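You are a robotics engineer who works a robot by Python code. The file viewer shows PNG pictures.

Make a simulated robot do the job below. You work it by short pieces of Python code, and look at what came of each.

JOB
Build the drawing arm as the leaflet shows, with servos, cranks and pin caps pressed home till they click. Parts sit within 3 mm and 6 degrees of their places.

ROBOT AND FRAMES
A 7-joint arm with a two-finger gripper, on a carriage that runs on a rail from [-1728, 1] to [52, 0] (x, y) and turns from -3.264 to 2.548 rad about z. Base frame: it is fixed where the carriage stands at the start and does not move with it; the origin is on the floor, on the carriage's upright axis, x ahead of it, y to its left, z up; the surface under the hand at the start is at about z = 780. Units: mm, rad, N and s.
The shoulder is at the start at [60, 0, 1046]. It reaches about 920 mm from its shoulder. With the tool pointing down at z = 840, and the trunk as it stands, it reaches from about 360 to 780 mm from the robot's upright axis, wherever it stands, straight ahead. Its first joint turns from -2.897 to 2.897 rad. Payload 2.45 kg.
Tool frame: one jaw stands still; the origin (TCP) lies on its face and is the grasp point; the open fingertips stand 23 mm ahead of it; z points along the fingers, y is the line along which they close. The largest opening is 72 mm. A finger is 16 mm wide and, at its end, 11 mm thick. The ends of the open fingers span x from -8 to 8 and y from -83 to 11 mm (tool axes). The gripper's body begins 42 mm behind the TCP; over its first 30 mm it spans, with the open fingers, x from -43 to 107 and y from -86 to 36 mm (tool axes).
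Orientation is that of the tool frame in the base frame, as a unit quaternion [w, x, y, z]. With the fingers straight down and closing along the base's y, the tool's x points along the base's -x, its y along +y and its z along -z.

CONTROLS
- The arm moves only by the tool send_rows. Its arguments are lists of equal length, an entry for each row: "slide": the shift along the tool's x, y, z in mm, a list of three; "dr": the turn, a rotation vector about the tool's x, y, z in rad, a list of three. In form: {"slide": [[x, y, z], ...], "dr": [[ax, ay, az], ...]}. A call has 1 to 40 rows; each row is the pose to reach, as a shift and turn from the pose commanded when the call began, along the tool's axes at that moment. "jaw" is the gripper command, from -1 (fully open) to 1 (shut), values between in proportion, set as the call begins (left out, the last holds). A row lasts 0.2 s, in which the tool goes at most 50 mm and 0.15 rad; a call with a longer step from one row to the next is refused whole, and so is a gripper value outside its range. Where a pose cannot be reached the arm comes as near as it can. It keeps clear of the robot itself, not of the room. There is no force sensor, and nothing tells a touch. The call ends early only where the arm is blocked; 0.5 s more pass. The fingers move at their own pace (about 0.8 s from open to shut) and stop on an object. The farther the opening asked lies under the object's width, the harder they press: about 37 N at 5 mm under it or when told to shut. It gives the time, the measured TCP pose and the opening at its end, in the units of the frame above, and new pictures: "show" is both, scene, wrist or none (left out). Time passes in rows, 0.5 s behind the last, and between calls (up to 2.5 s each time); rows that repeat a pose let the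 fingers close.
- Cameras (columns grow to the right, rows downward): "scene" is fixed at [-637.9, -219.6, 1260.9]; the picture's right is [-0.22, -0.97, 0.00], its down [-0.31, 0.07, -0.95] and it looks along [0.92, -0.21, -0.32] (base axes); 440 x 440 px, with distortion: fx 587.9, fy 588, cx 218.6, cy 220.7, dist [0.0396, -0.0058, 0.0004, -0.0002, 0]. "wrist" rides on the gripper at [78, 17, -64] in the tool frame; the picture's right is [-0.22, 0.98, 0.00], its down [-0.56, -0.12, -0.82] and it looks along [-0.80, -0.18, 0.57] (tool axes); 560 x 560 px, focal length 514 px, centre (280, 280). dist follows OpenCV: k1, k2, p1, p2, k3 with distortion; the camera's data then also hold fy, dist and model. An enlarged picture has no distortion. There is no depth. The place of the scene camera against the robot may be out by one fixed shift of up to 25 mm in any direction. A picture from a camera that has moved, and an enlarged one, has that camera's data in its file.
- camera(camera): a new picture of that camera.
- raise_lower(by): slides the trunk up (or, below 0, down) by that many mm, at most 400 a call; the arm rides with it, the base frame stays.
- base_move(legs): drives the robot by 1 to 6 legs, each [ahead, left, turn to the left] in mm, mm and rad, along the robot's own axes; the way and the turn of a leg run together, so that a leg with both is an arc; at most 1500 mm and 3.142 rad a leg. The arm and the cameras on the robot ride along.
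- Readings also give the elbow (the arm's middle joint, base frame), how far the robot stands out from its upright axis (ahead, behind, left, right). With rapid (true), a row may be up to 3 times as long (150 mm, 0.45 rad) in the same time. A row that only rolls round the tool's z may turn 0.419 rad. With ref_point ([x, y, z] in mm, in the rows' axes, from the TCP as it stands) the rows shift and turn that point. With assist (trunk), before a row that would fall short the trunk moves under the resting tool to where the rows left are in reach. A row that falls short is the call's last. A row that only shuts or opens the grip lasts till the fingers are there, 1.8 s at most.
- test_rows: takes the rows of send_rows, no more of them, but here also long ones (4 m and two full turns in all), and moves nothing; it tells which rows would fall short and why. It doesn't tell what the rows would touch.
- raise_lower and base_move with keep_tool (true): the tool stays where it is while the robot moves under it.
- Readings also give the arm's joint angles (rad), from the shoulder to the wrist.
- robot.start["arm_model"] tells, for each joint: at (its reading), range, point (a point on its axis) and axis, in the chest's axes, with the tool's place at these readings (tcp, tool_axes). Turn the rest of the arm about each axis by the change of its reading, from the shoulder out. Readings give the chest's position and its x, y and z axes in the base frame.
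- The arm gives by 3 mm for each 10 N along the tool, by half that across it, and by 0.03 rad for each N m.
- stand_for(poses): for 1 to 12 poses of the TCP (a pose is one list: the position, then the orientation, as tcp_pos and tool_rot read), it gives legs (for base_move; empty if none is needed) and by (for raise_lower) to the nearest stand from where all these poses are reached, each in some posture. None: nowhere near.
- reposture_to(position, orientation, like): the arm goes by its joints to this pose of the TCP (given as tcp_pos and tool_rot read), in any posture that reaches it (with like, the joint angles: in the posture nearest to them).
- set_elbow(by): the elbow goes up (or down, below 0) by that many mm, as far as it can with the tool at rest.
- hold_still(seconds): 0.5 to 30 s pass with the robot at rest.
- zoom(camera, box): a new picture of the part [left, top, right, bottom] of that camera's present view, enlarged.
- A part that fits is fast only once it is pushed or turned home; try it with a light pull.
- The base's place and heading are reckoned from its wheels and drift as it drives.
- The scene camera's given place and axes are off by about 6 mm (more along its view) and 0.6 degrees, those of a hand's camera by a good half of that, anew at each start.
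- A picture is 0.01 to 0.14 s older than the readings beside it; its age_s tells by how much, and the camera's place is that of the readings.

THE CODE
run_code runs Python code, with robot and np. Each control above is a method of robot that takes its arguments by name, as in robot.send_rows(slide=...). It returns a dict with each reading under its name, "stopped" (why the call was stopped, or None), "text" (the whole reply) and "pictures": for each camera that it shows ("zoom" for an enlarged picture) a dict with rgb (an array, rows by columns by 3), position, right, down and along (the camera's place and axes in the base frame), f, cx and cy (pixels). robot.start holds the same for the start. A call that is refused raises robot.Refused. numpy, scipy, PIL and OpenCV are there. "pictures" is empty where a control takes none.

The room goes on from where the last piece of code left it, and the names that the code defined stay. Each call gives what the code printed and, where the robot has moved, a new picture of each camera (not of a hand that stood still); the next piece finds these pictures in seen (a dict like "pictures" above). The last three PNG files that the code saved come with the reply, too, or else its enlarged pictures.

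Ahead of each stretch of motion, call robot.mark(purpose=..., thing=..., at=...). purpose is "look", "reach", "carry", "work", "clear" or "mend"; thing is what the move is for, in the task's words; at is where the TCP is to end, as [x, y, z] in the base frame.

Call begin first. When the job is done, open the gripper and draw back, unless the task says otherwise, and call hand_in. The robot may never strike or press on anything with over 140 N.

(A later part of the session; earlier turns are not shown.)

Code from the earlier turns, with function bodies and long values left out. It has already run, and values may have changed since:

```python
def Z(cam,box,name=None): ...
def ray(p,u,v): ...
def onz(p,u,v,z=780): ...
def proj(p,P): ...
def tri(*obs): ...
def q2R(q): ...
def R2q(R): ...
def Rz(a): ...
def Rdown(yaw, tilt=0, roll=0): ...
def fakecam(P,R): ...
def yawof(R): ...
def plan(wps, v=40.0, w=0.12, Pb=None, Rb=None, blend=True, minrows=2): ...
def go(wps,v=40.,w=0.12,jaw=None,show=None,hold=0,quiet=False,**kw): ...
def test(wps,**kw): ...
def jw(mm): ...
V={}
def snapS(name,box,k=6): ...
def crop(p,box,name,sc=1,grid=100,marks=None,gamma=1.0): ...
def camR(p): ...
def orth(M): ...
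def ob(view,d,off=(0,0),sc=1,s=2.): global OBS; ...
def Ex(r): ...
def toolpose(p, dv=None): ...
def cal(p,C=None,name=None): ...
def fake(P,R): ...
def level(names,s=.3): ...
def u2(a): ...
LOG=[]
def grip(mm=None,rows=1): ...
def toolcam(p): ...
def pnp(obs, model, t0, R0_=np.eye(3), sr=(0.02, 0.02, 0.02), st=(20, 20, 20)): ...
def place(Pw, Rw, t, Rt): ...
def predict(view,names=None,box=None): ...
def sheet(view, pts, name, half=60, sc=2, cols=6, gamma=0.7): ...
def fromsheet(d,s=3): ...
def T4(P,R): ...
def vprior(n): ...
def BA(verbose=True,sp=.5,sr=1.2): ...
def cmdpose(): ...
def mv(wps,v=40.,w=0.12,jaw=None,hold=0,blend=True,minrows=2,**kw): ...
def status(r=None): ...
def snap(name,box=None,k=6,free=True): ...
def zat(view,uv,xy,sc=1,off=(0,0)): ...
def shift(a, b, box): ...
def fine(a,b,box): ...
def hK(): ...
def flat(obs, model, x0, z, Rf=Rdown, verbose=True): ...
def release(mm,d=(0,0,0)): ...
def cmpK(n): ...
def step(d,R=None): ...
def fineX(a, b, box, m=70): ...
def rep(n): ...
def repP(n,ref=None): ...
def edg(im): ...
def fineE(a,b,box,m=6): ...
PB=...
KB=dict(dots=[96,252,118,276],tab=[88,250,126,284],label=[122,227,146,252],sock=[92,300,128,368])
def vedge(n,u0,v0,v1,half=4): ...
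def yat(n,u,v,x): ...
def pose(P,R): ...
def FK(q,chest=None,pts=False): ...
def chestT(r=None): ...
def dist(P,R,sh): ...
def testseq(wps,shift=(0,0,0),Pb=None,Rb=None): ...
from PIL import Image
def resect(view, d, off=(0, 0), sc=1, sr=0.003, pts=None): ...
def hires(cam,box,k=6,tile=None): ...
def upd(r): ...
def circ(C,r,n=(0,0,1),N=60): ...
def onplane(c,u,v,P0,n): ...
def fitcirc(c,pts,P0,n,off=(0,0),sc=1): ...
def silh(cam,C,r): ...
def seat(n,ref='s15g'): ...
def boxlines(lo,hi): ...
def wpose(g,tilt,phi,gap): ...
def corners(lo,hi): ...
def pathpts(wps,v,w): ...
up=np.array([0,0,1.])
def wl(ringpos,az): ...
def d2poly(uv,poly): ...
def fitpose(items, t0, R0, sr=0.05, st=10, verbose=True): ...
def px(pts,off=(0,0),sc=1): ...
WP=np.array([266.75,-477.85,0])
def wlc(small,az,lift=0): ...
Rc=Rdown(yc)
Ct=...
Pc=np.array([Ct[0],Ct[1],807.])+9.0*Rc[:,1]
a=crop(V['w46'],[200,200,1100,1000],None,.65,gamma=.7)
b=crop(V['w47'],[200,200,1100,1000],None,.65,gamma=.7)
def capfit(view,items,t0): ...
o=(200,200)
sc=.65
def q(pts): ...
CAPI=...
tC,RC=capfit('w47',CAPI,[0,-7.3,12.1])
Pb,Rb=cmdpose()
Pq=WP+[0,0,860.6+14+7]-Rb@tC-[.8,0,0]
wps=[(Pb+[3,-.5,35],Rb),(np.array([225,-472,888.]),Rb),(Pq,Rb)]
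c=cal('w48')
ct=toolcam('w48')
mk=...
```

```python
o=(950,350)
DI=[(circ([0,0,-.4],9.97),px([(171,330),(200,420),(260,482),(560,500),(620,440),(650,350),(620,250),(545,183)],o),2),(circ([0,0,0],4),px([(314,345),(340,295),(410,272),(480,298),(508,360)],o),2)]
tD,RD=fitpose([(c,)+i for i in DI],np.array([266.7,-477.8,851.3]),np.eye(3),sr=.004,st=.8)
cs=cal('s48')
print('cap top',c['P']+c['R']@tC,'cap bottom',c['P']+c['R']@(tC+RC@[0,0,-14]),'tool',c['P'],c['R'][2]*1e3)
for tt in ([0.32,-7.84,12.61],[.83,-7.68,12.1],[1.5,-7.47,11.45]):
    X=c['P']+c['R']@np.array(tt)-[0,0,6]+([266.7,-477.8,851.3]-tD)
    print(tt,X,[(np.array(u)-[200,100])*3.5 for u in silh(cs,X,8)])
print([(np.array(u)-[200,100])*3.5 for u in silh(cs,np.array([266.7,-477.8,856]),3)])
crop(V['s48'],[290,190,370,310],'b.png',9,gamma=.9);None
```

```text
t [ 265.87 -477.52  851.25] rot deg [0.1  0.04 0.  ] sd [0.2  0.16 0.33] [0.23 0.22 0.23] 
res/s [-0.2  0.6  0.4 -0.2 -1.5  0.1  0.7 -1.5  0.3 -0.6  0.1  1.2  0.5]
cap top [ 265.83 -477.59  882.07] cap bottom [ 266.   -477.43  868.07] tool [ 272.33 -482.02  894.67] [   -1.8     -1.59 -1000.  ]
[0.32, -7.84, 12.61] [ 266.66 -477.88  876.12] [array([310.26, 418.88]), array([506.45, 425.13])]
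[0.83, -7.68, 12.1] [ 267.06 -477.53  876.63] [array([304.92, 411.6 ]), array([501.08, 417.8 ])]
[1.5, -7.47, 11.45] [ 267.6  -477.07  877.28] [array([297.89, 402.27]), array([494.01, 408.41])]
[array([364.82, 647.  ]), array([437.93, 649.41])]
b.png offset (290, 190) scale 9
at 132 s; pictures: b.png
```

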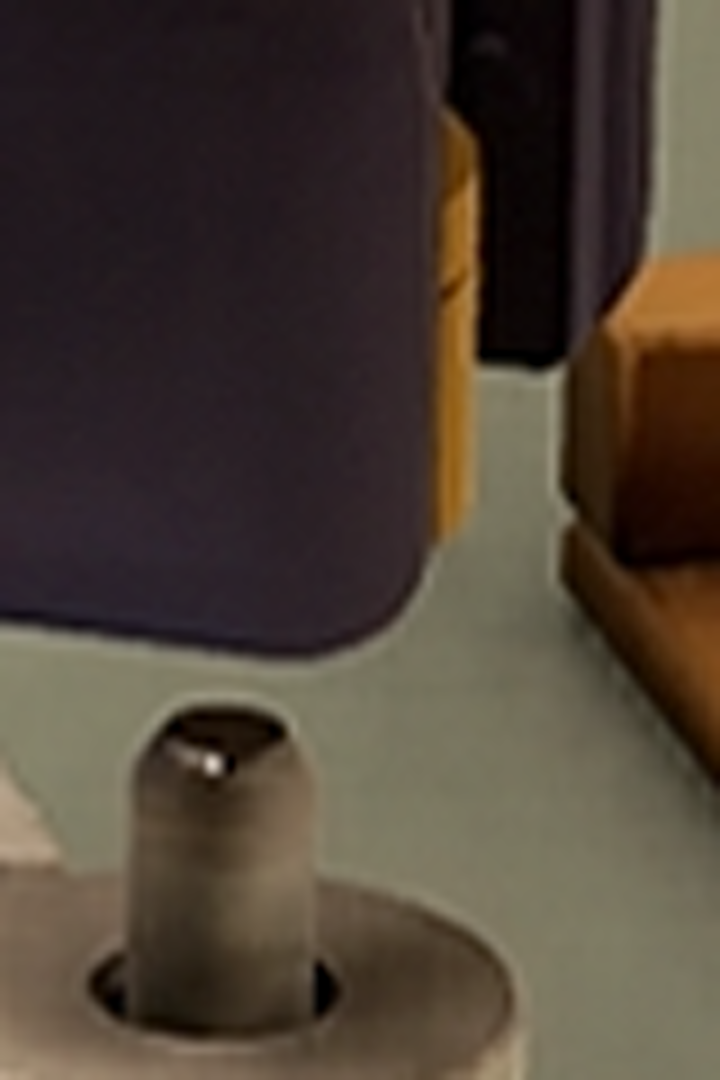

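```python
Pb,Rb=cmdpose()
r=mv([(Pb+[-.4,-.3,-5],Rb),(Pb+[-.4,-.3,-13],Rb)],v=4,hold=2)
snap('w49',[100,0,400,280],free=False);snapS('s49',[205,235,278,308]);seat('s49')
r=release(26,Rb[:,1]*1.2)
snap('w50',[100,0,400,280]);snapS('s50',[205,235,278,308]);seat('s50')
a=crop(V['w49'],[350,450,1100,1450],None,.8,gamma=.7);b=crop(V['w50'],[350,450,1100,1450],None,.8,gamma=.7);Image.fromarray(np.hstack([a,b])).save('a.png')
a=crop(V['s49'],[250,180,390,410],None,4,gamma=.9);b=crop(V['s50'],[250,180,390,410],None,4,gamma=.9);Image.fromarray(np.hstack([a,b])).save('b.png')
```

```text
8 rows t 133.4 cmd [ 272.03 -482.58  881.21] meas [ 271.65 -482.83  880.99] err [-0.38 -0.26 -0.22] roterr [-0.7  0.4 -0.6] yaw 57.96 w 14.5 q [1.23, 0.75, -0.02, 1.83, -0.14, 0.65, 0.7] 
K {'dots': [-20.0, 13.37, 0.35], 'tab': [-3.89, 13.88, 0.32], 'label': [0.14, -0.06, 0.88], 'sock': [0.04, -0.03, 0.99]}
P {'dots': [0.11, 0.11, 0.68], 'tab': [-0.04, 0.05, 0.79], 'label': [-0.11, 0.18, 0.52], 'corner': [0.11, -0.68, 0.64], 'sock': [0.01, 0.07, 0.97]}
t 134.1 cmd [ 273.04 -483.21  881.21] meas [ 273.6  -481.84  880.5 ] err [ 0.55  1.37 -0.72] roterr [ 0.3  1.7 -2.9] yaw 57.84 w 25.7 q [1.23, 0.75, -0.02, 1.83, -0.14, 0.65, 0.7] 
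K {'dots': [-20.0, 13.34, 0.36], 'tab': [-8.55, 13.01, 0.32], 'label': [0.14, -0.05, 0.88], 'sock': [0.04, -0.03, 0.99]}
P {'dots': [0.09, 0.13, 0.71], 'tab': [-0.02, 0.06, 0.8], 'label': [-0.03, 0.19, 0.51], 'corner': [0.1, -0.56, 0.62], 'sock': [0.0, 0.08, 0.97]}
None offset (350, 450) scale 0.8
None offset (350, 450) scale 0.8
None offset (250, 180) scale 4
None offset (250, 180) scale 4
at 134 s; pictures: scene, wrist, a.png, b.png
```

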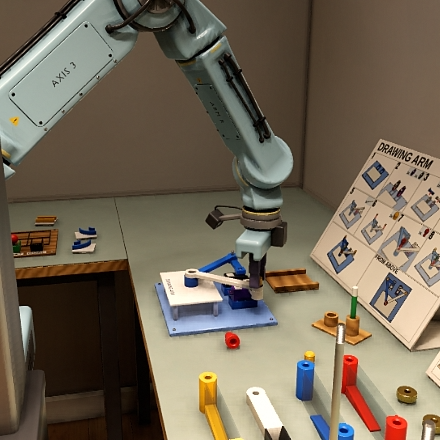

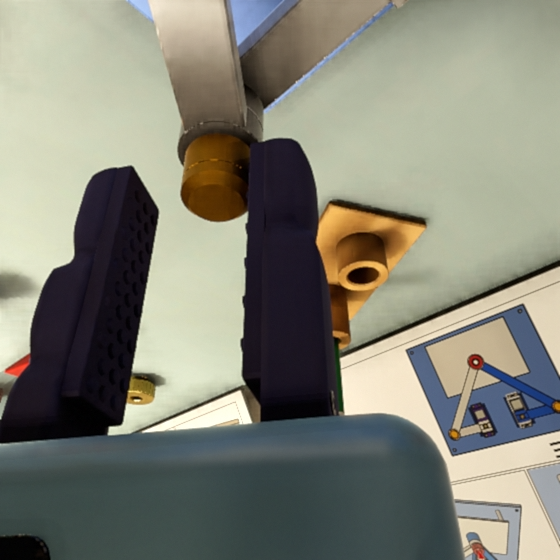

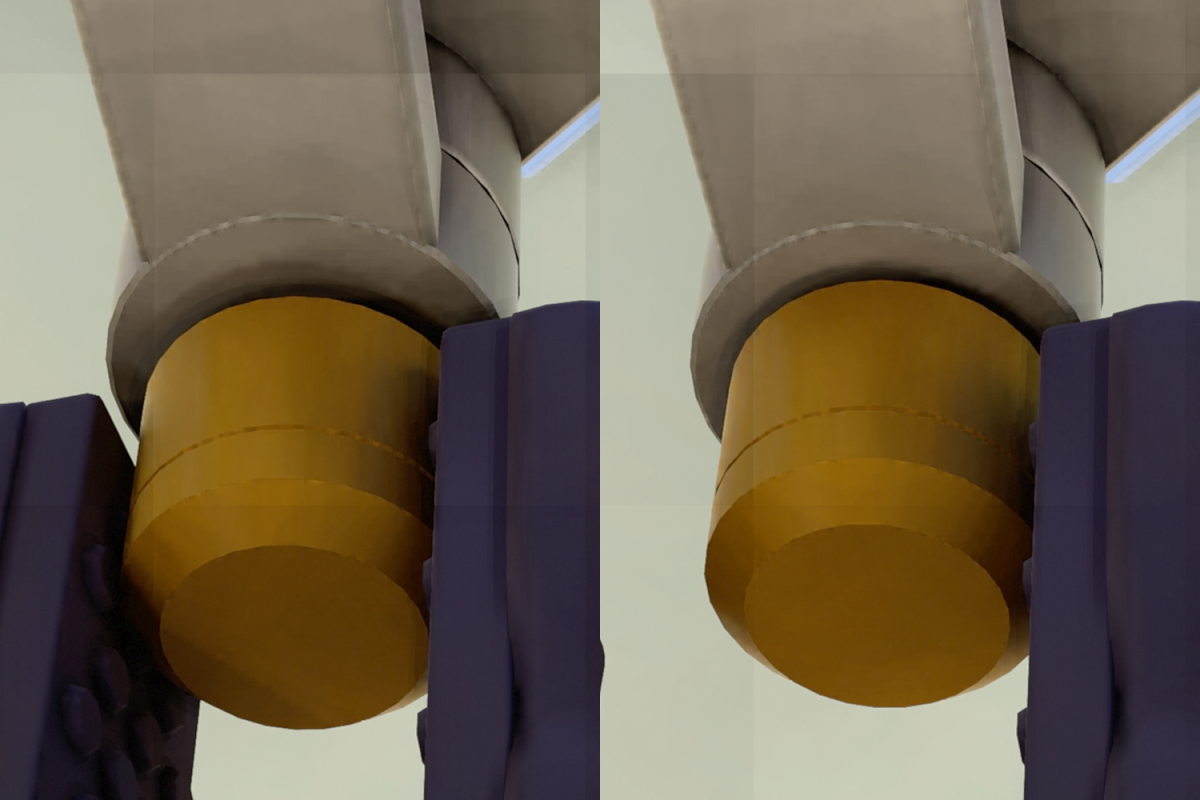

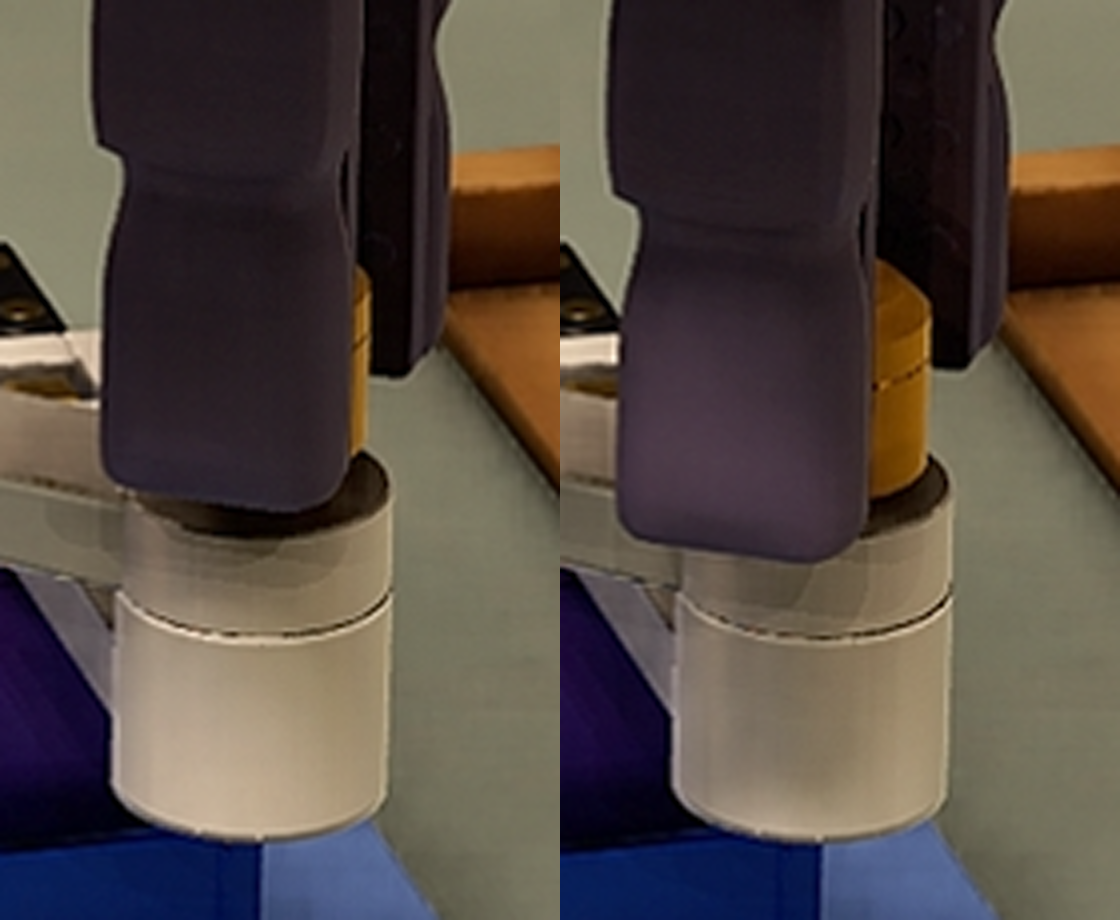

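```python
c=cal('w50');o=(350,450);sc=.8
def q(pts): return px([(u-600,v) for u,v in pts],o,sc)
DI=[(circ([0,0,-.4],9.97),q([(692,360),(697,320),(722,275),(1020,255),(1070,305),(715,435)]),2),(circ([0,0,0],9.6),q([(780,240),(880,223),(970,240)]),3)]
tD,RD=fitpose([(c,)+i for i in DI],np.array([266.0,-477.5,851.3]),np.eye(3),sr=.002,st=.6)
CI=[(circ([0,0,0],6),q([(744,595),(790,542),(870,524),(960,552),(1009,625),(965,690),(890,707),(800,682)]),2),(circ([0,0,-2],7.97),q([(706,565),(770,485),(870,458),(965,482),(1020,530)]),2),(circ([0,0,-13.7],7.97),q([(740,345),(800,297),(885,280),(960,294),(1030,338)]),2)]
tK,RK=fitpose([(c,)+i for i in CI],tD+[0,0,16],np.eye(3),sr=.02,st=3)
print('cap-disc',tK-tD)
# constrain on the pin's axis
for zz in (15.5,16,16.5): fitcirc(c,[(u-600,v) for u,v in [(744,595),(790,542),(870,524),(960,552),(1009,625),(965,690),(890,707),(800,682)]],[0,0,tD[2]+zz],up,o,sc)
cs=cal('s50');mk=[proj(cs,circ([266.7,-477.8,z],8)) for z in(853.4,853.4+9,853.4+12)]
crop(V['s50'],[290,230,370,330],'b.png',9,gamma=.9,marks=mk);print(tD,c['P'])
```

```text
t [ 266.   -477.41  850.88] rot deg [-0.02  0.01  0.  ] sd [0.27 0.16 0.41] [0.11 0.11 0.11] 
res/s [-0.9 -0.7 -0.5 -0.1 -1.   0.9  1.9  0.6  0.7]
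t [ 266.03 -477.55  866.48] rot deg [ 0.49 -0.99  0.32] sd [0.19 0.14 0.25] [0.36 0.36 1.15] 
res/s [ 0.6  0.   1.2  0.1 -0.1  0.6  0.6 -1.  -0.8 -3.3  1.3  0.  -4.4  2.  -0.6 -0.4  0.1  1.3]
cap-disc [ 0.03 -0.14 15.61]
centre [ 265.98 -477.61  866.38] D 11.92 res [ 0.1  -0.02  0.02 -0.07  0.02  0.06  0.02 -0.13]
centre [ 266.41 -477.29  866.88] D 11.84 res [ 0.1  -0.02  0.02 -0.07  0.02  0.06  0.02 -0.12]
centre [ 266.84 -476.98  867.38] D 11.76 res [ 0.1  -0.02  0.02 -0.07  0.02  0.06  0.01 -0.12]
b.png offset (290, 230) scale 9
[ 266.   -477.41  850.88] [ 273.41 -482.3   880.73]
at 134 s; pictures: b.png
```

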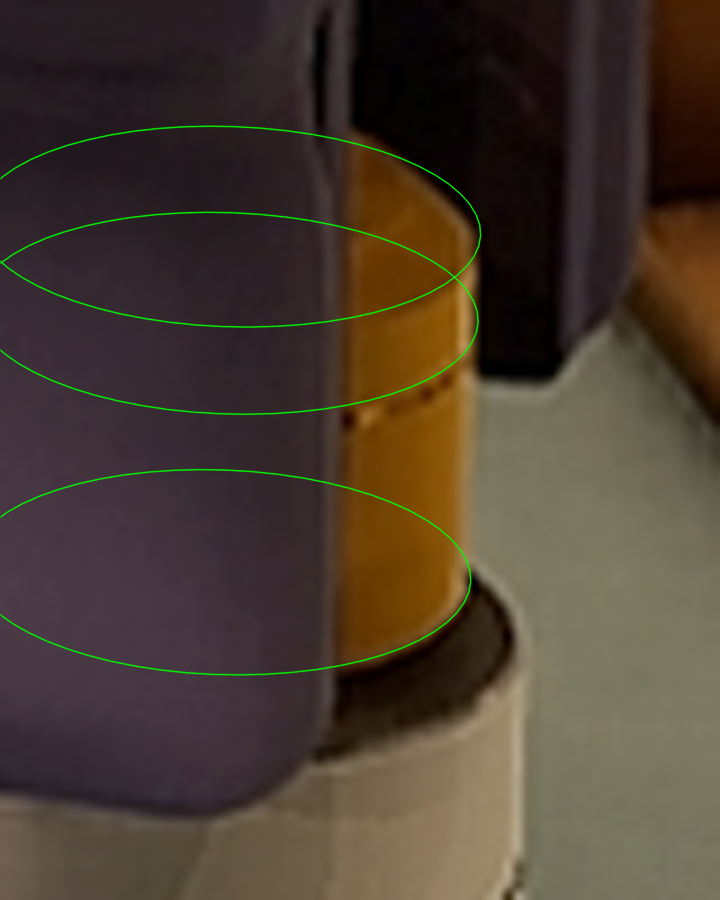

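```python
Pb,Rb=cmdpose();kt=c['R'].T@(tK-c['P']);print(kt)
dy=kt[1]-4.0;dx=kt[0];ey=Rb[:,1];ex=Rb[:,0]
tgt=Pb+ey*dy+ex*dx+[0,0,23-kt[2]+2.0]
robot.mark(purpose='work',thing='first yellow pin cap',at=[float(x) for x in tgt-[0,0,3.5]])
r=mv([(Pb+[0,0,9],Rb),(Pb+ey*dy*.35+[0,0,12.5],Rb),(tgt,Rb)],v=6,hold=2)
snap('w51',[100,0,400,280]);snapS('s51',[205,235,278,308]);seat('s51')
crop(V['w51'],[500,200,1500,1200],'a.png',1,gamma=.7);crop(V['s51'],[250,180,390,410],'b.png',4,gamma=.9);None
```

```text
[ 0.12 -8.76 14.27]
8 rows t 135.8 cmd [ 262.29 -476.35  891.95] meas [ 263.22 -476.07  891.51] err [ 0.93  0.29 -0.44] roterr [-0.4 -0.3 -0.9] yaw 57.95 w 25.7 q [1.24, 0.72, -0.02, 1.86, -0.14, 0.65, 0.68] 
K {'dots': [-20.0, 13.37, 0.36], 'tab': [-8.59, 13.02, 0.32], 'label': [0.15, -0.05, 0.88], 'sock': [0.04, -0.03, 0.99]}
P {'dots': [0.1, 0.12, 0.73], 'tab': [-0.01, 0.05, 0.81], 'label': [-0.03, 0.2, 0.51], 'corner': [0.1, -0.53, 0.62], 'sock': [0.01, 0.08, 0.97]}
a.png offset (500, 200) scale 1
b.png offset (250, 180) scale 4
at 136 s; pictures: scene, wrist, a.png, b.png
```

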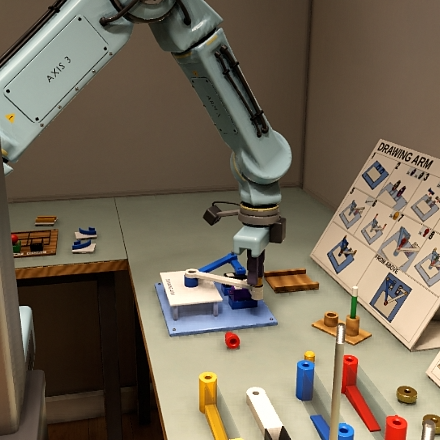

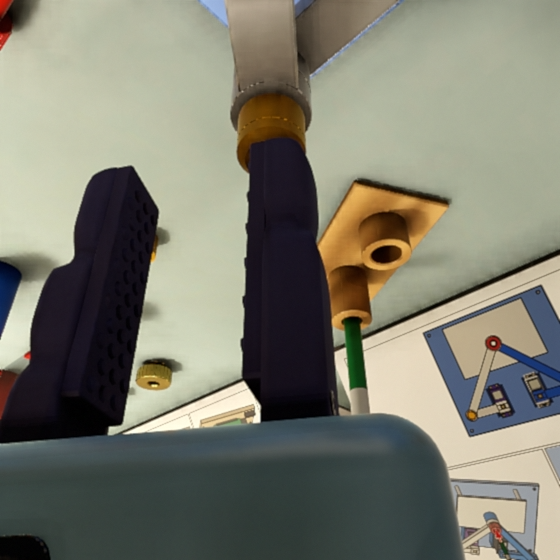

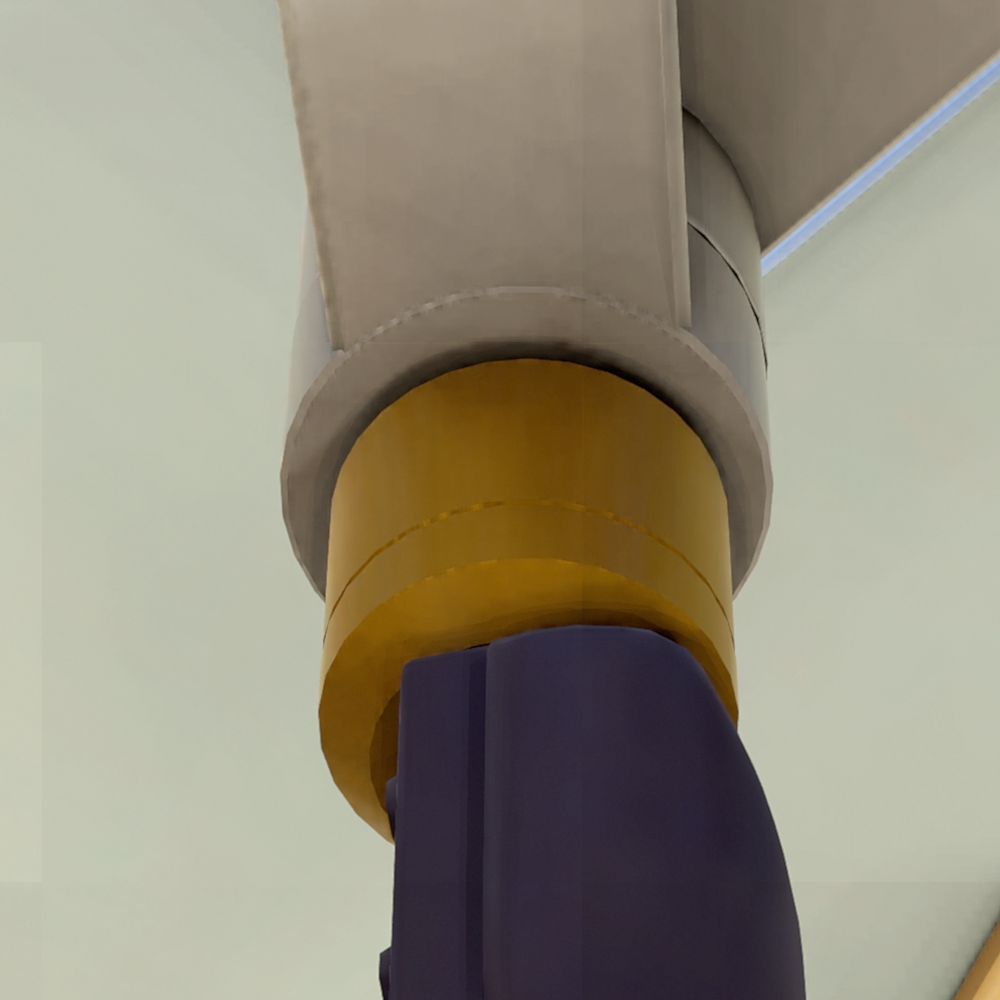

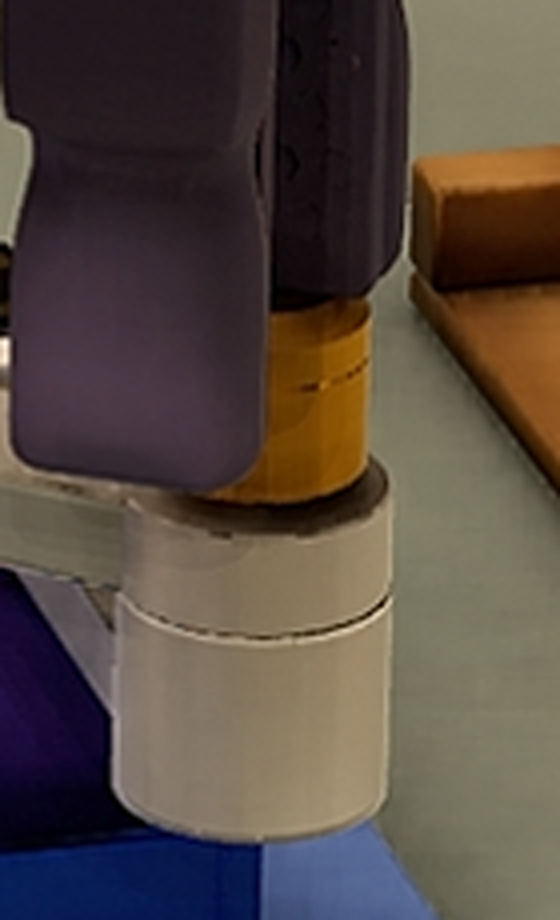

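```python
TB={'finger':[248,255,290,304],'groove':[322,266,346,284],'capbot':[312,290,346,309],'link':[280,325,352,345],'boss':[274,365,352,396],'dots':PB['dots'],'sock':PB['sock']}
WB={'capbot':[880,540,1180,640],'groove':[880,690,1180,745],'disc':[860,470,1200,530],'discL':[765,560,820,760],'crank':[1190,280,1290,480]}
def track(n,ref,B,m=14): print(n,{k:fineE(ref,n,b,m).round(2).tolist() for k,b in B.items()})
def press(dz,n,ref='51',hold=3):
    Pb,Rb=cmdpose();r=mv([(Pb+[0,0,dz],Rb)],v=2,hold=hold)
    snap('w'+n,[100,0,400,280],free=False);snapS('s'+n,[205,235,278,308])
    track('s'+n,'s'+ref,TB);track('w'+n,'w'+ref,WB,100)
press(-3.2,'52')
a=crop(V['w51'],[700,350,1350,1100],None,.9,gamma=.7);b=crop(V['w52'],[700,350,1350,1100],None,.9,gamma=.7);Image.fromarray(np.hstack([a,b])).save('a.png')
a=crop(V['s51'],[250,180,390,410],None,4,gamma=.9);b=crop(V['s52'],[250,180,390,410],None,4,gamma=.9);Image.fromarray(np.hstack([a,b])).save('b.png')
```

```text
7 rows t 137.3 cmd [ 262.29 -476.35  888.75] meas [ 263.29 -475.06  888.17] err [ 1.    1.3  -0.58] roterr [-0.4  0.1 -1.3] yaw 57.92 w 25.7 q [1.24, 0.72, -0.02, 1.86, -0.14, 0.64, 0.68] 
s52 {'finger': [-0.06, 11.3, 0.83], 'groove': [6.96, 11.69, 0.83], 'capbot': [6.91, -4.02, 0.31], 'link': [5.7, -9.5, 0.57], 'boss': [2.13, 14.0, 0.52], 'dots': [1.09, -2.16, 0.74], 'sock': [0.06, -0.01, 0.96]}
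w52 {'capbot': [-98.96, 88.84, 0.85], 'groove': [-99.07, -55.7, 0.45], 'disc': [-76.94, 90.31, 0.72], 'discL': [-69.76, 72.25, 0.61], 'crank': [-64.44, -53.51, 0.49]}
None offset (700, 350) scale 0.9
None offset (700, 350) scale 0.9
None offset (250, 180) scale 4
None offset (250, 180) scale 4
at 137 s; pictures: scene, wrist, a.png, b.png
```

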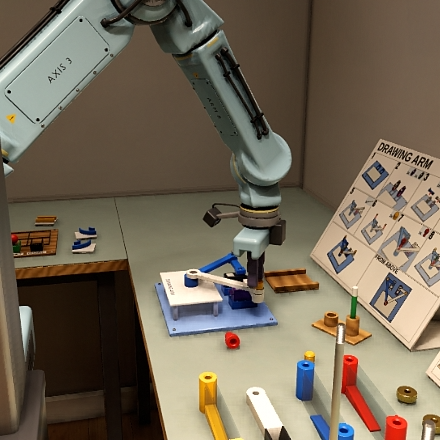

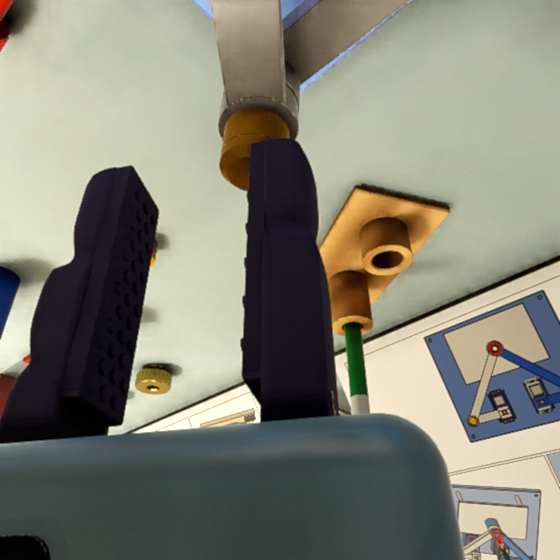

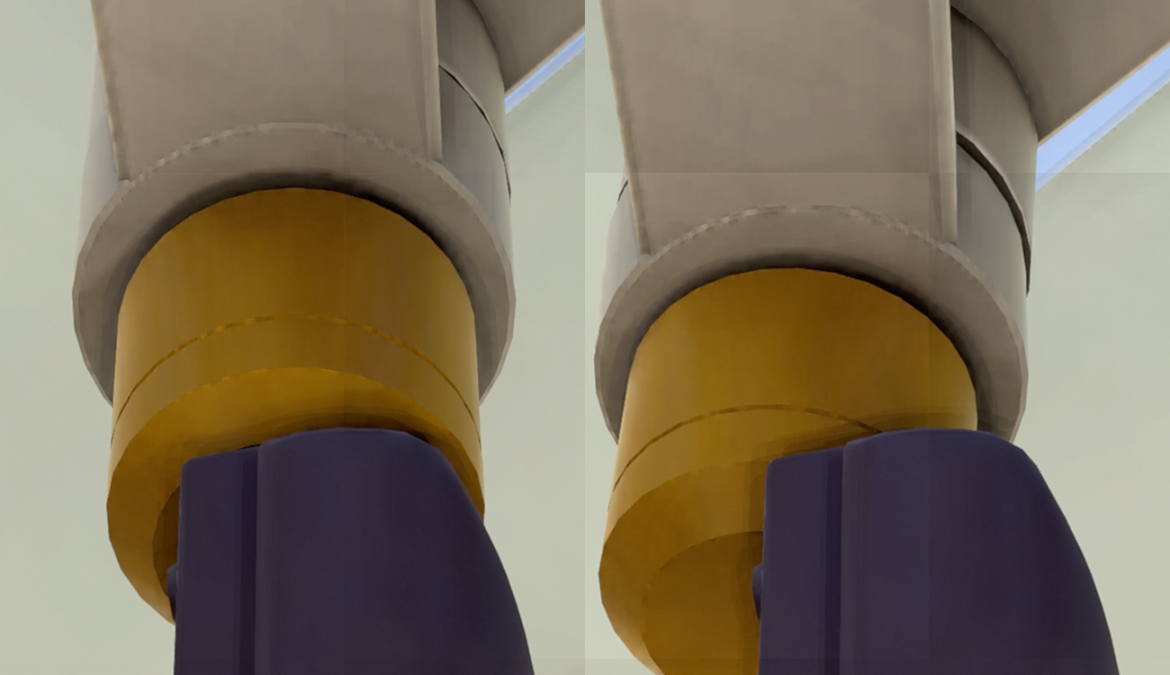

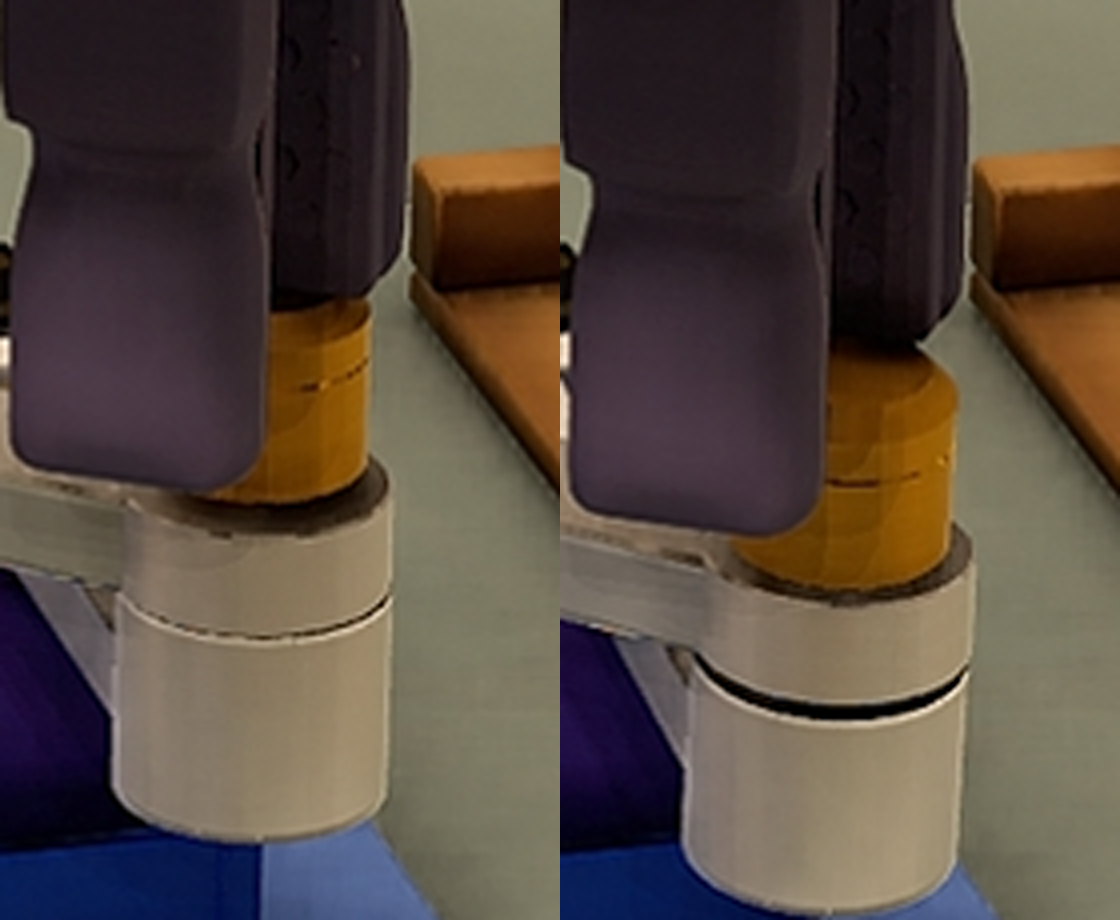

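```python
snapS('s52b',[160,225,290,320]);snap('w52b',[0,0,560,440],free=False)
crop(V['s52b'],[0,100,780,570],'a.png',1.5,gamma=.8)
a=crop(V['s51'],[110,240,300,438],None,3.1,gamma=.8);b=crop(V['s52'],[110,240,300,438],None,3.1,gamma=.8);Image.fromarray(np.hstack([a,b])).save('b.png')
seat('s52')
```

```text
a.png offset (0, 100) scale 1.5
None offset (110, 240) scale 3.1
None offset (110, 240) scale 3.1
K {'dots': [-20.0, 20.0, 0.34], 'tab': [-6.26, 20.0, 0.3], 'label': [0.1, 0.02, 0.98], 'sock': [0.02, 0.15, 0.82]}
P {'dots': [1.31, -2.35, 0.64], 'tab': [1.93, -0.03, 0.64], 'label': [-16.82, 10.79, 0.51], 'corner': [-18.55, 10.78, 0.36], 'sock': [0.05, 0.07, 0.92]}
at 137 s; pictures: a.png, b.png
```

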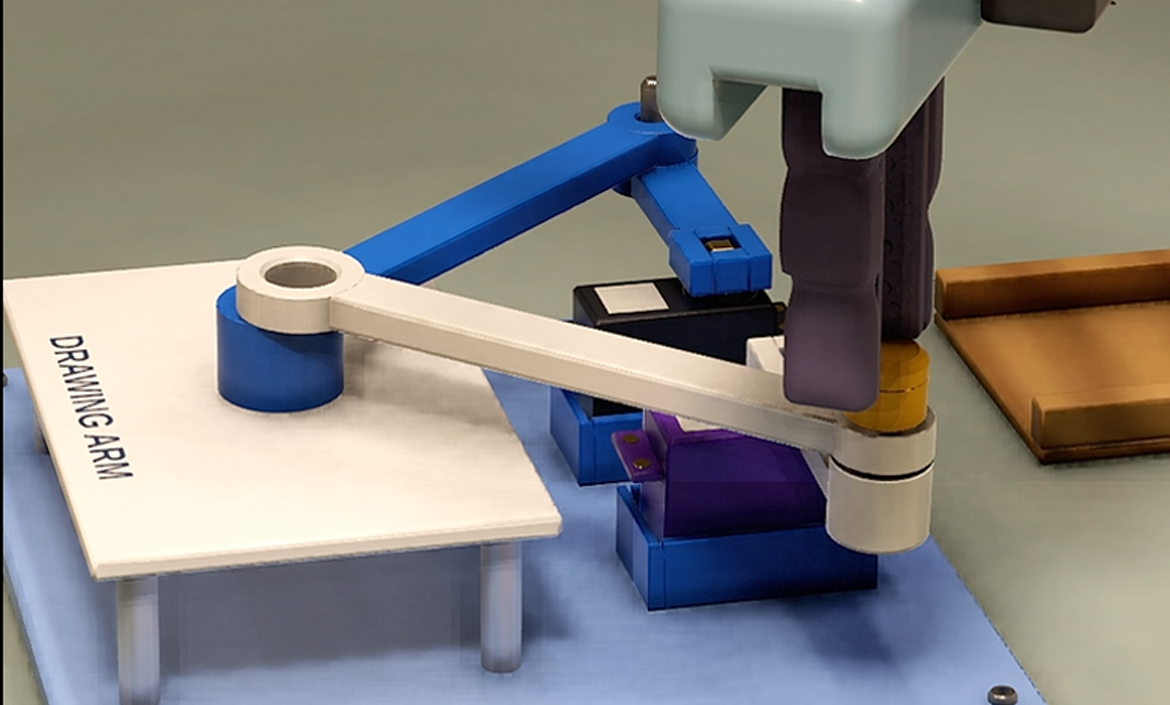

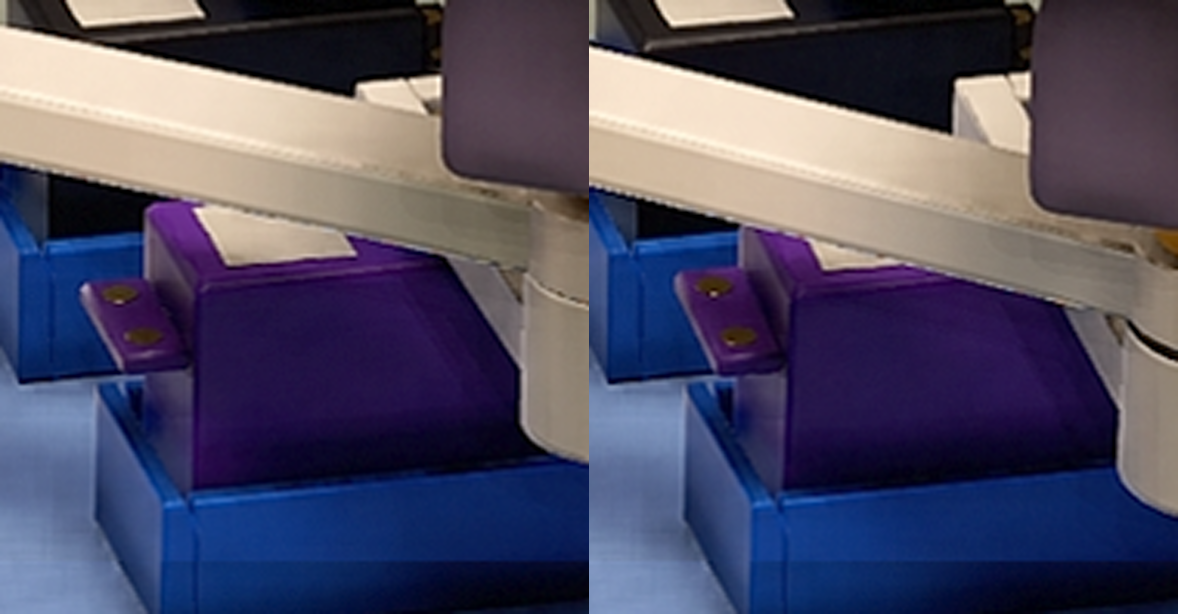

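```python
ref=V['s15g']
for n,p in V.items():
    if p['cam']=='scene' and p['rgb'].shape==ref['rgb'].shape and abs(p['cx']-ref['cx'])<2:
        k=fineE('s15g',n,KB['tab'],20);kl=fineE('s15g',n,KB['label'],20);pp=fineE('s15g',n,PB['tab'],20);pl=fineE('s15g',n,PB['label'],20)
        w=[m for m in ('w'+n[1:],'w'+n,'w'+n[1:-1]) if m in V]
        print(n.ljust(6),'K',k,kl,'P',pp,pl,(V[w[0]]['cmd'][:3,3],V[w[0]]['P']) if w else '')
```

```text
tmp    K [  0.66 -13.96   0.95] [  0.76 -13.76   0.92] P [-0.01 -0.    1.  ] [0.01 0.03 1.  ] 
Traceback (most recent call last):
  File "code136", line 3, in <module>
    if p['cam']=='scene' and p['rgb'].shape==ref['rgb'].shape and abs(p['cx']-ref['cx'])<2:
       ~^^^^^^^
KeyError: 'cam'
at 137 s; pictures: none, as the robot has not moved
```

```python
for n,p in V.items():
    if p.get('cam')=='scene' and p['rgb'].shape==ref['rgb'].shape and abs(p['cx']-ref['cx'])<2:
        k=fineE('s15g',n,KB['tab'],20);kl=fineE('s15g',n,KB['label'],20);pp=fineE('s15g',n,PB['tab'],20);pl=fineE('s15g',n,PB['label'],20)
        w=[m for m in ('w'+n[1:],'w'+n,'w'+n[1:-1]) if m in V and 'cmd' in V[m]]
        print(n.ljust(6),'K',k[:2],kl[:2],'P',pp[:2],pl[:2],*((V[w[0]]['cmd'][:3,3],V[w[0]]['P']) if w else ''))
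print(len(LOG))
```

```text
tmp    K [  0.66 -13.96] [  0.76 -13.76] P [-0.01 -0.  ] [0.01 0.03]
s12a   K [11.57 -7.72] [10.82 18.01] P [ 10.23 -10.49] [20.    4.82] [ 330.2 -468.1  826. ] [ 332.23 -466.44  834.49]
s12b   K [11.56 -7.73] [10.87 18.02] P [ 10.22 -10.46] [19.2   4.91] [ 330.2 -468.1  834.9] [ 332.19 -466.43  834.57]
s15g   K [-0.02 -0.  ] [0.01 0.01] P [-0.01 -0.  ] [-0.    0.03] [ 381.83 -486.19  862.09] [ 383.87 -487.32  862.63]
s16a   K [0.45 0.04] [0.45 0.11] P [-0.02 -0.  ] [0.   0.04] [ 380.93 -485.59  843.8 ] [ 384.42 -486.62  851.  ]
s16b   K [ 0.6  -3.98] [ 0.66 -3.83] P [-0.02 -0.  ] [0.   0.04] [ 380.93 -485.59  852.6 ] [ 385.2  -486.84  852.05]
s17    K [-2.6  14.54] [ -5.34 -20.  ] P [-0.01 -0.01] [0.01 0.05] [ 380.93 -485.59  867.5 ] [ 384.01 -486.43  867.55]
s18a   K [-0.1  0.6] [-0.08  0.8 ] P [-0.01 -0.  ] [0.   0.04] [ 380.73 -485.49  846.6 ] [ 383.82 -486.4   851.12]
s18b   K [-0.    0.05] [-0.03  0.2 ] P [-0.01  0.  ] [0.   0.04] [ 380.73 -485.49  852.1 ] [ 383.92 -486.55  851.26]
s19a   K [0.07 0.22] [0.53 0.82] P [-0.01 -0.  ] [0.   0.04] [ 380.73 -485.49  833.5 ] [ 382.46 -486.92  849.78]
t1     K [-0.98  0.01] [-1.    0.14] P [-0.01  0.  ] [0.   0.03] [ 149.91 -399.19 1130.81] [ 151.6 -398.1 1131.1]
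t2     K [-0.97 -3.64] [-0.66 -3.37] P [-0.01 -0.  ] [0.   0.04] [ 303.01 -445.67  954.35] [ 304.1 -445.4  953.4]
s20a   K [ 0.33 -0.25] [0.52 0.11] P [-0.01  0.  ] [0.   0.03] [ 380.9  -485.55  848.8 ] [ 383.27 -486.24  850.78]
s20b   K [ 0.31 -0.73] [ 0.67 -0.2 ] P [-0.01 -0.  ] [0.01 0.03] [ 380.9  -485.55  852.9 ] [ 383.4  -486.18  851.26]
s20c   K [ 0.35 -4.15] [ 0.51 -3.85] P [-0.01 -0.  ] [0.   0.04] [ 380.9  -485.55  853.5 ] [ 383.46 -485.99  852.21]
s21    K [-0.96  0.11] [-1.06  0.2 ] P [-0.01  0.  ] [-0.01  0.04] [ 392.2 -459.5  866. ] [ 393.01 -459.16  865.18]
s22    K [14.81 -1.86] [ 10.47 -15.2 ] P [-0.01  0.01] [0.   0.08] [ 390.8 -459.7  858. ] [ 391.64 -459.82  857.2 ]
s23a   K [-0.02  0.08] [-0.29  0.2 ] P [-0.01  0.01] [0.01 0.1 ] [ 390.7 -459.8  827. ] [ 391.17 -460.19  835.37]
s23b   K [0.11 0.02] [-0.1  -0.02] P [-0.01  0.01] [0.01 0.09] [ 390.7 -459.8  836.5] [ 391.1  -460.32  835.37]
s26    K [0.09 0.05] [0.14 0.02] P [-0.01  0.05] [-0.    0.02] [ 321.69 -469.37  862.2 ] [ 322.19 -469.35  861.51]
u0     K [0.12 0.04] [0.13 0.04] P [0.33 0.23] [0.77 0.64] [-257.2 -425.2 1111.1] [-257.2 -425.2 1111.1]
u1     K [0.11 0.04] [0.13 0.04] P [ 0.7  -2.86] [ 0.68 -2.78] [ 149.91 -399.19 1130.81] [ 151.6 -398.1 1131.1]
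u2     K [0.09 0.04] [0.13 0.03] P [-0.97 -8.14] [-1.01 -8.18] [ 303.01 -445.67  954.35] [ 304.1 -445.4  953.4]
u3     K [0.08 0.04] [0.15 0.02] P [ 4.8  -6.45] [ 7.48 -2.18] [ 518.68 -536.89  864.78] [ 519.4 -536.6  862.3]
u4     K [0.1  0.04] [0.15 0.02] P [0.03 0.24] [-9.94  1.2 ] [ 520.42 -537.78  825.38] [ 521.35 -537.05  825.76]
u5     K [0.09 0.04] [0.11 0.02] P [0.01 0.08] [0.04 0.08] [ 389.79 -468.82  852.23] [ 390.34 -468.93  851.25]
s34    K [0.52 0.05] [0.21 0.1 ] P [0.02 0.04] [0.04 0.1 ] [ 415.88 -463.23  870.9 ] [ 418.38 -464.68  870.56]
s35    K [0.47 0.  ] [0.07 0.12] P [0.01 0.04] [0.03 0.1 ] [ 415.88 -463.23  861.2 ] [ 417.38 -464.81  860.81]
s36    K [ 0.48 -0.01] [0.18 0.07] P [0.02 0.04] [0.03 0.1 ] [ 414.98 -464.02  861.2 ] [ 416.3  -465.24  861.03]
s37g   K [0.21 0.03] [0.11 0.02] P [0.03 0.05] [0.02 0.06] [ 496.09 -627.3   826.75] [ 497.65 -626.5   825.96]
s42g   K [-0.08  0.19] [-15.83  12.09] P [0.03 0.06] [0.09 0.  ] [ 343.48 -397.41  879.68] [ 344.42 -396.66  877.75]
s43g   K [-6.85  9.27] [0.09 0.03] P [0.01 0.05] [-0.    0.03]
s44g   K [-8.54 13.02] [ 0.15 -0.05] P [-0.    0.05] [-0.    0.21] [ 344.39 -398.29  869.53] [ 346.07 -397.9   869.76]
s45g   K [-4.26 13.87] [ 0.18 -0.07] P [0.02 0.05] [0.   0.22] [ 190.13 -464.37  829.  ] [ 192.14 -463.6   828.67]
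s49    K [-3.89 13.88] [ 0.14 -0.06] P [-0.04  0.05] [-0.11  0.18] [ 271.53 -482.78  881.21] [ 271.7  -482.37  880.98]
s50    K [-8.55 13.01] [ 0.14 -0.05] P [-0.02  0.06] [-0.03  0.19] [ 272.54 -483.41  881.21] [ 274.79 -482.38  880.29]
s51    K [-8.59 13.02] [ 0.15 -0.05] P [-0.01  0.05] [-0.03  0.2 ] [ 261.79 -476.55  891.95] [ 264.43 -476.13  891.42]
s52    K [-6.26 20.  ] [0.1  0.02] P [ 1.93 -0.03] [-16.82  10.79] [ 261.79 -476.55  888.75] [ 263.98 -475.51  887.64]
91
at 137 s; pictures: none, as the robot has not moved
```

```python
a=crop(V['s51'],[265,245,375,415],None,5.4,gamma=.75);b=crop(V['s52'],[265,245,375,415],None,5.4,gamma=.75);Image.fromarray(np.hstack([a,b])).save('b.png')
crop(V['w52b'],[1200,300,2000,1200],'a.png',1.15,gamma=.65);None
```

```text
None offset (265, 245) scale 5.4
None offset (265, 245) scale 5.4
a.png offset (1200, 300) scale 1.15
at 137 s; pictures: b.png, a.png
```

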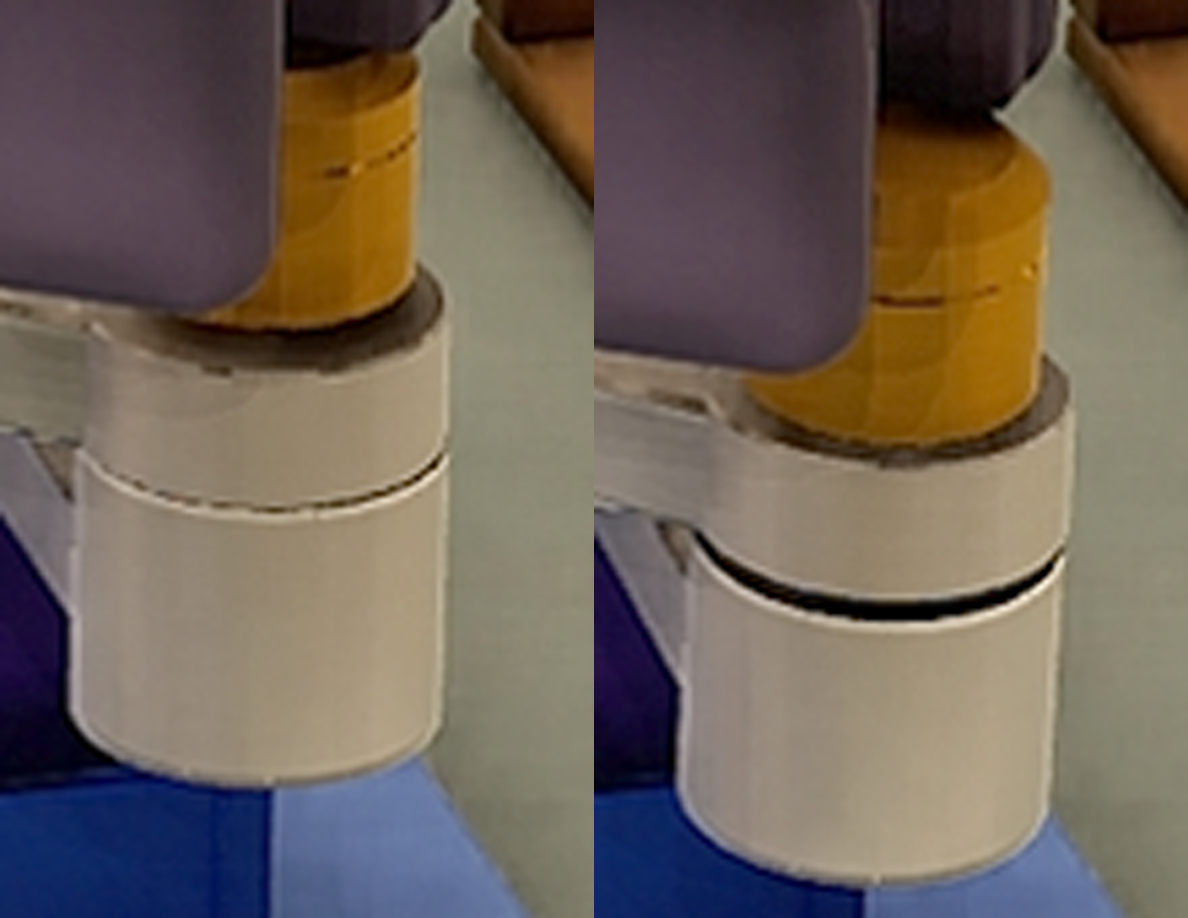

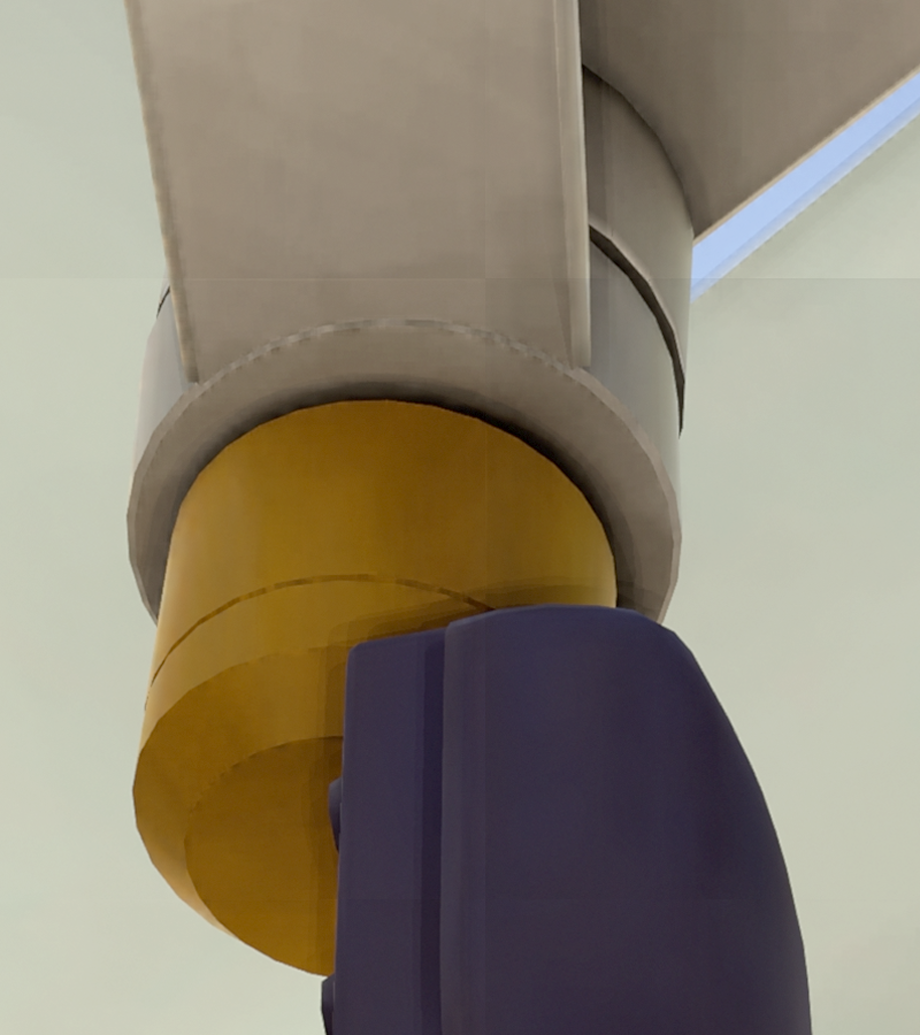

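```python
from scipy.ndimage import map_coordinates,gaussian_filter
def edgepts(p,poly,half=6,kind='step',sig=1.2,minq=1.5):
    # subpixel edge points along the normals of a polyline (pixel coords with +0.5 centres)
    im=p.setdefault('_f%g'%sig,gaussian_filter(p['rgb'].astype(np.float32),(sig,sig,0)))
    tang=np.gradient(poly,axis=0);n=np.stack([-tang[:,1],tang[:,0]],1);n/=np.linalg.norm(n,axis=1)[:,None];t_=np.stack([n[:,1],-n[:,0]],1)
    s=np.arange(-half-1,half+1.01,.25);out=[]
    for P,nn,tt in zip(poly,n,t_):
        pr=0
        for a in(-2,-1,0,1,2):
            xy=P+s[:,None]*nn+a*tt-.5
            pr=pr+np.stack([map_coordinates(im[...,k],[xy[:,1],xy[:,0]],order=1) for k in range(3)],1)/5
        if kind=='step': g=np.linalg.norm(np.gradient(pr,.25,axis=0),axis=1)
        else: g=np.gradient(np.gradient(pr.sum(1),.25),.25)
        k=np.argmax(g[4:-4])+4
        if g[k]<minq or k in(4,len(s)-5):continue
        w=np.clip(g[k-4:k+5]-.6*g[k],0,None);out.append(P+nn*(w@s[k-4:k+5])/w.sum())
    return np.array(out)
def arc(z,r,a0,a1,n=None):
    t=np.radians(np.linspace(a0,a1,n or max(3,int(abs(a1-a0)/4))));return np.stack([r*np.cos(t),r*np.sin(t),np.full(len(t),z)],1)
def sil(cam,t,R,r,z0,z1,side,n=12):
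    e=R.T@(np.array(cam['position'])-t);d=np.hypot(e[0],e[1]);a=np.arctan2(e[1],e[0])+side*np.arccos(r/d)
    return np.stack([np.full(n,r*np.cos(a)),np.full(n,r*np.sin(a)),np.linspace(z0,z1,n)],1)
c1=cal('w51');c2=cal('w52')
crop(V['w51'],[740,230,1310,1080],'a.png',1.3,gamma=.6);crop(V['w52'],[680,280,1250,1180],'b.png',1.3,gamma=.6);None
```

```text
a.png offset (740, 230) scale 1.3
b.png offset (680, 280) scale 1.3
at 137 s; pictures: a.png, b.png
```

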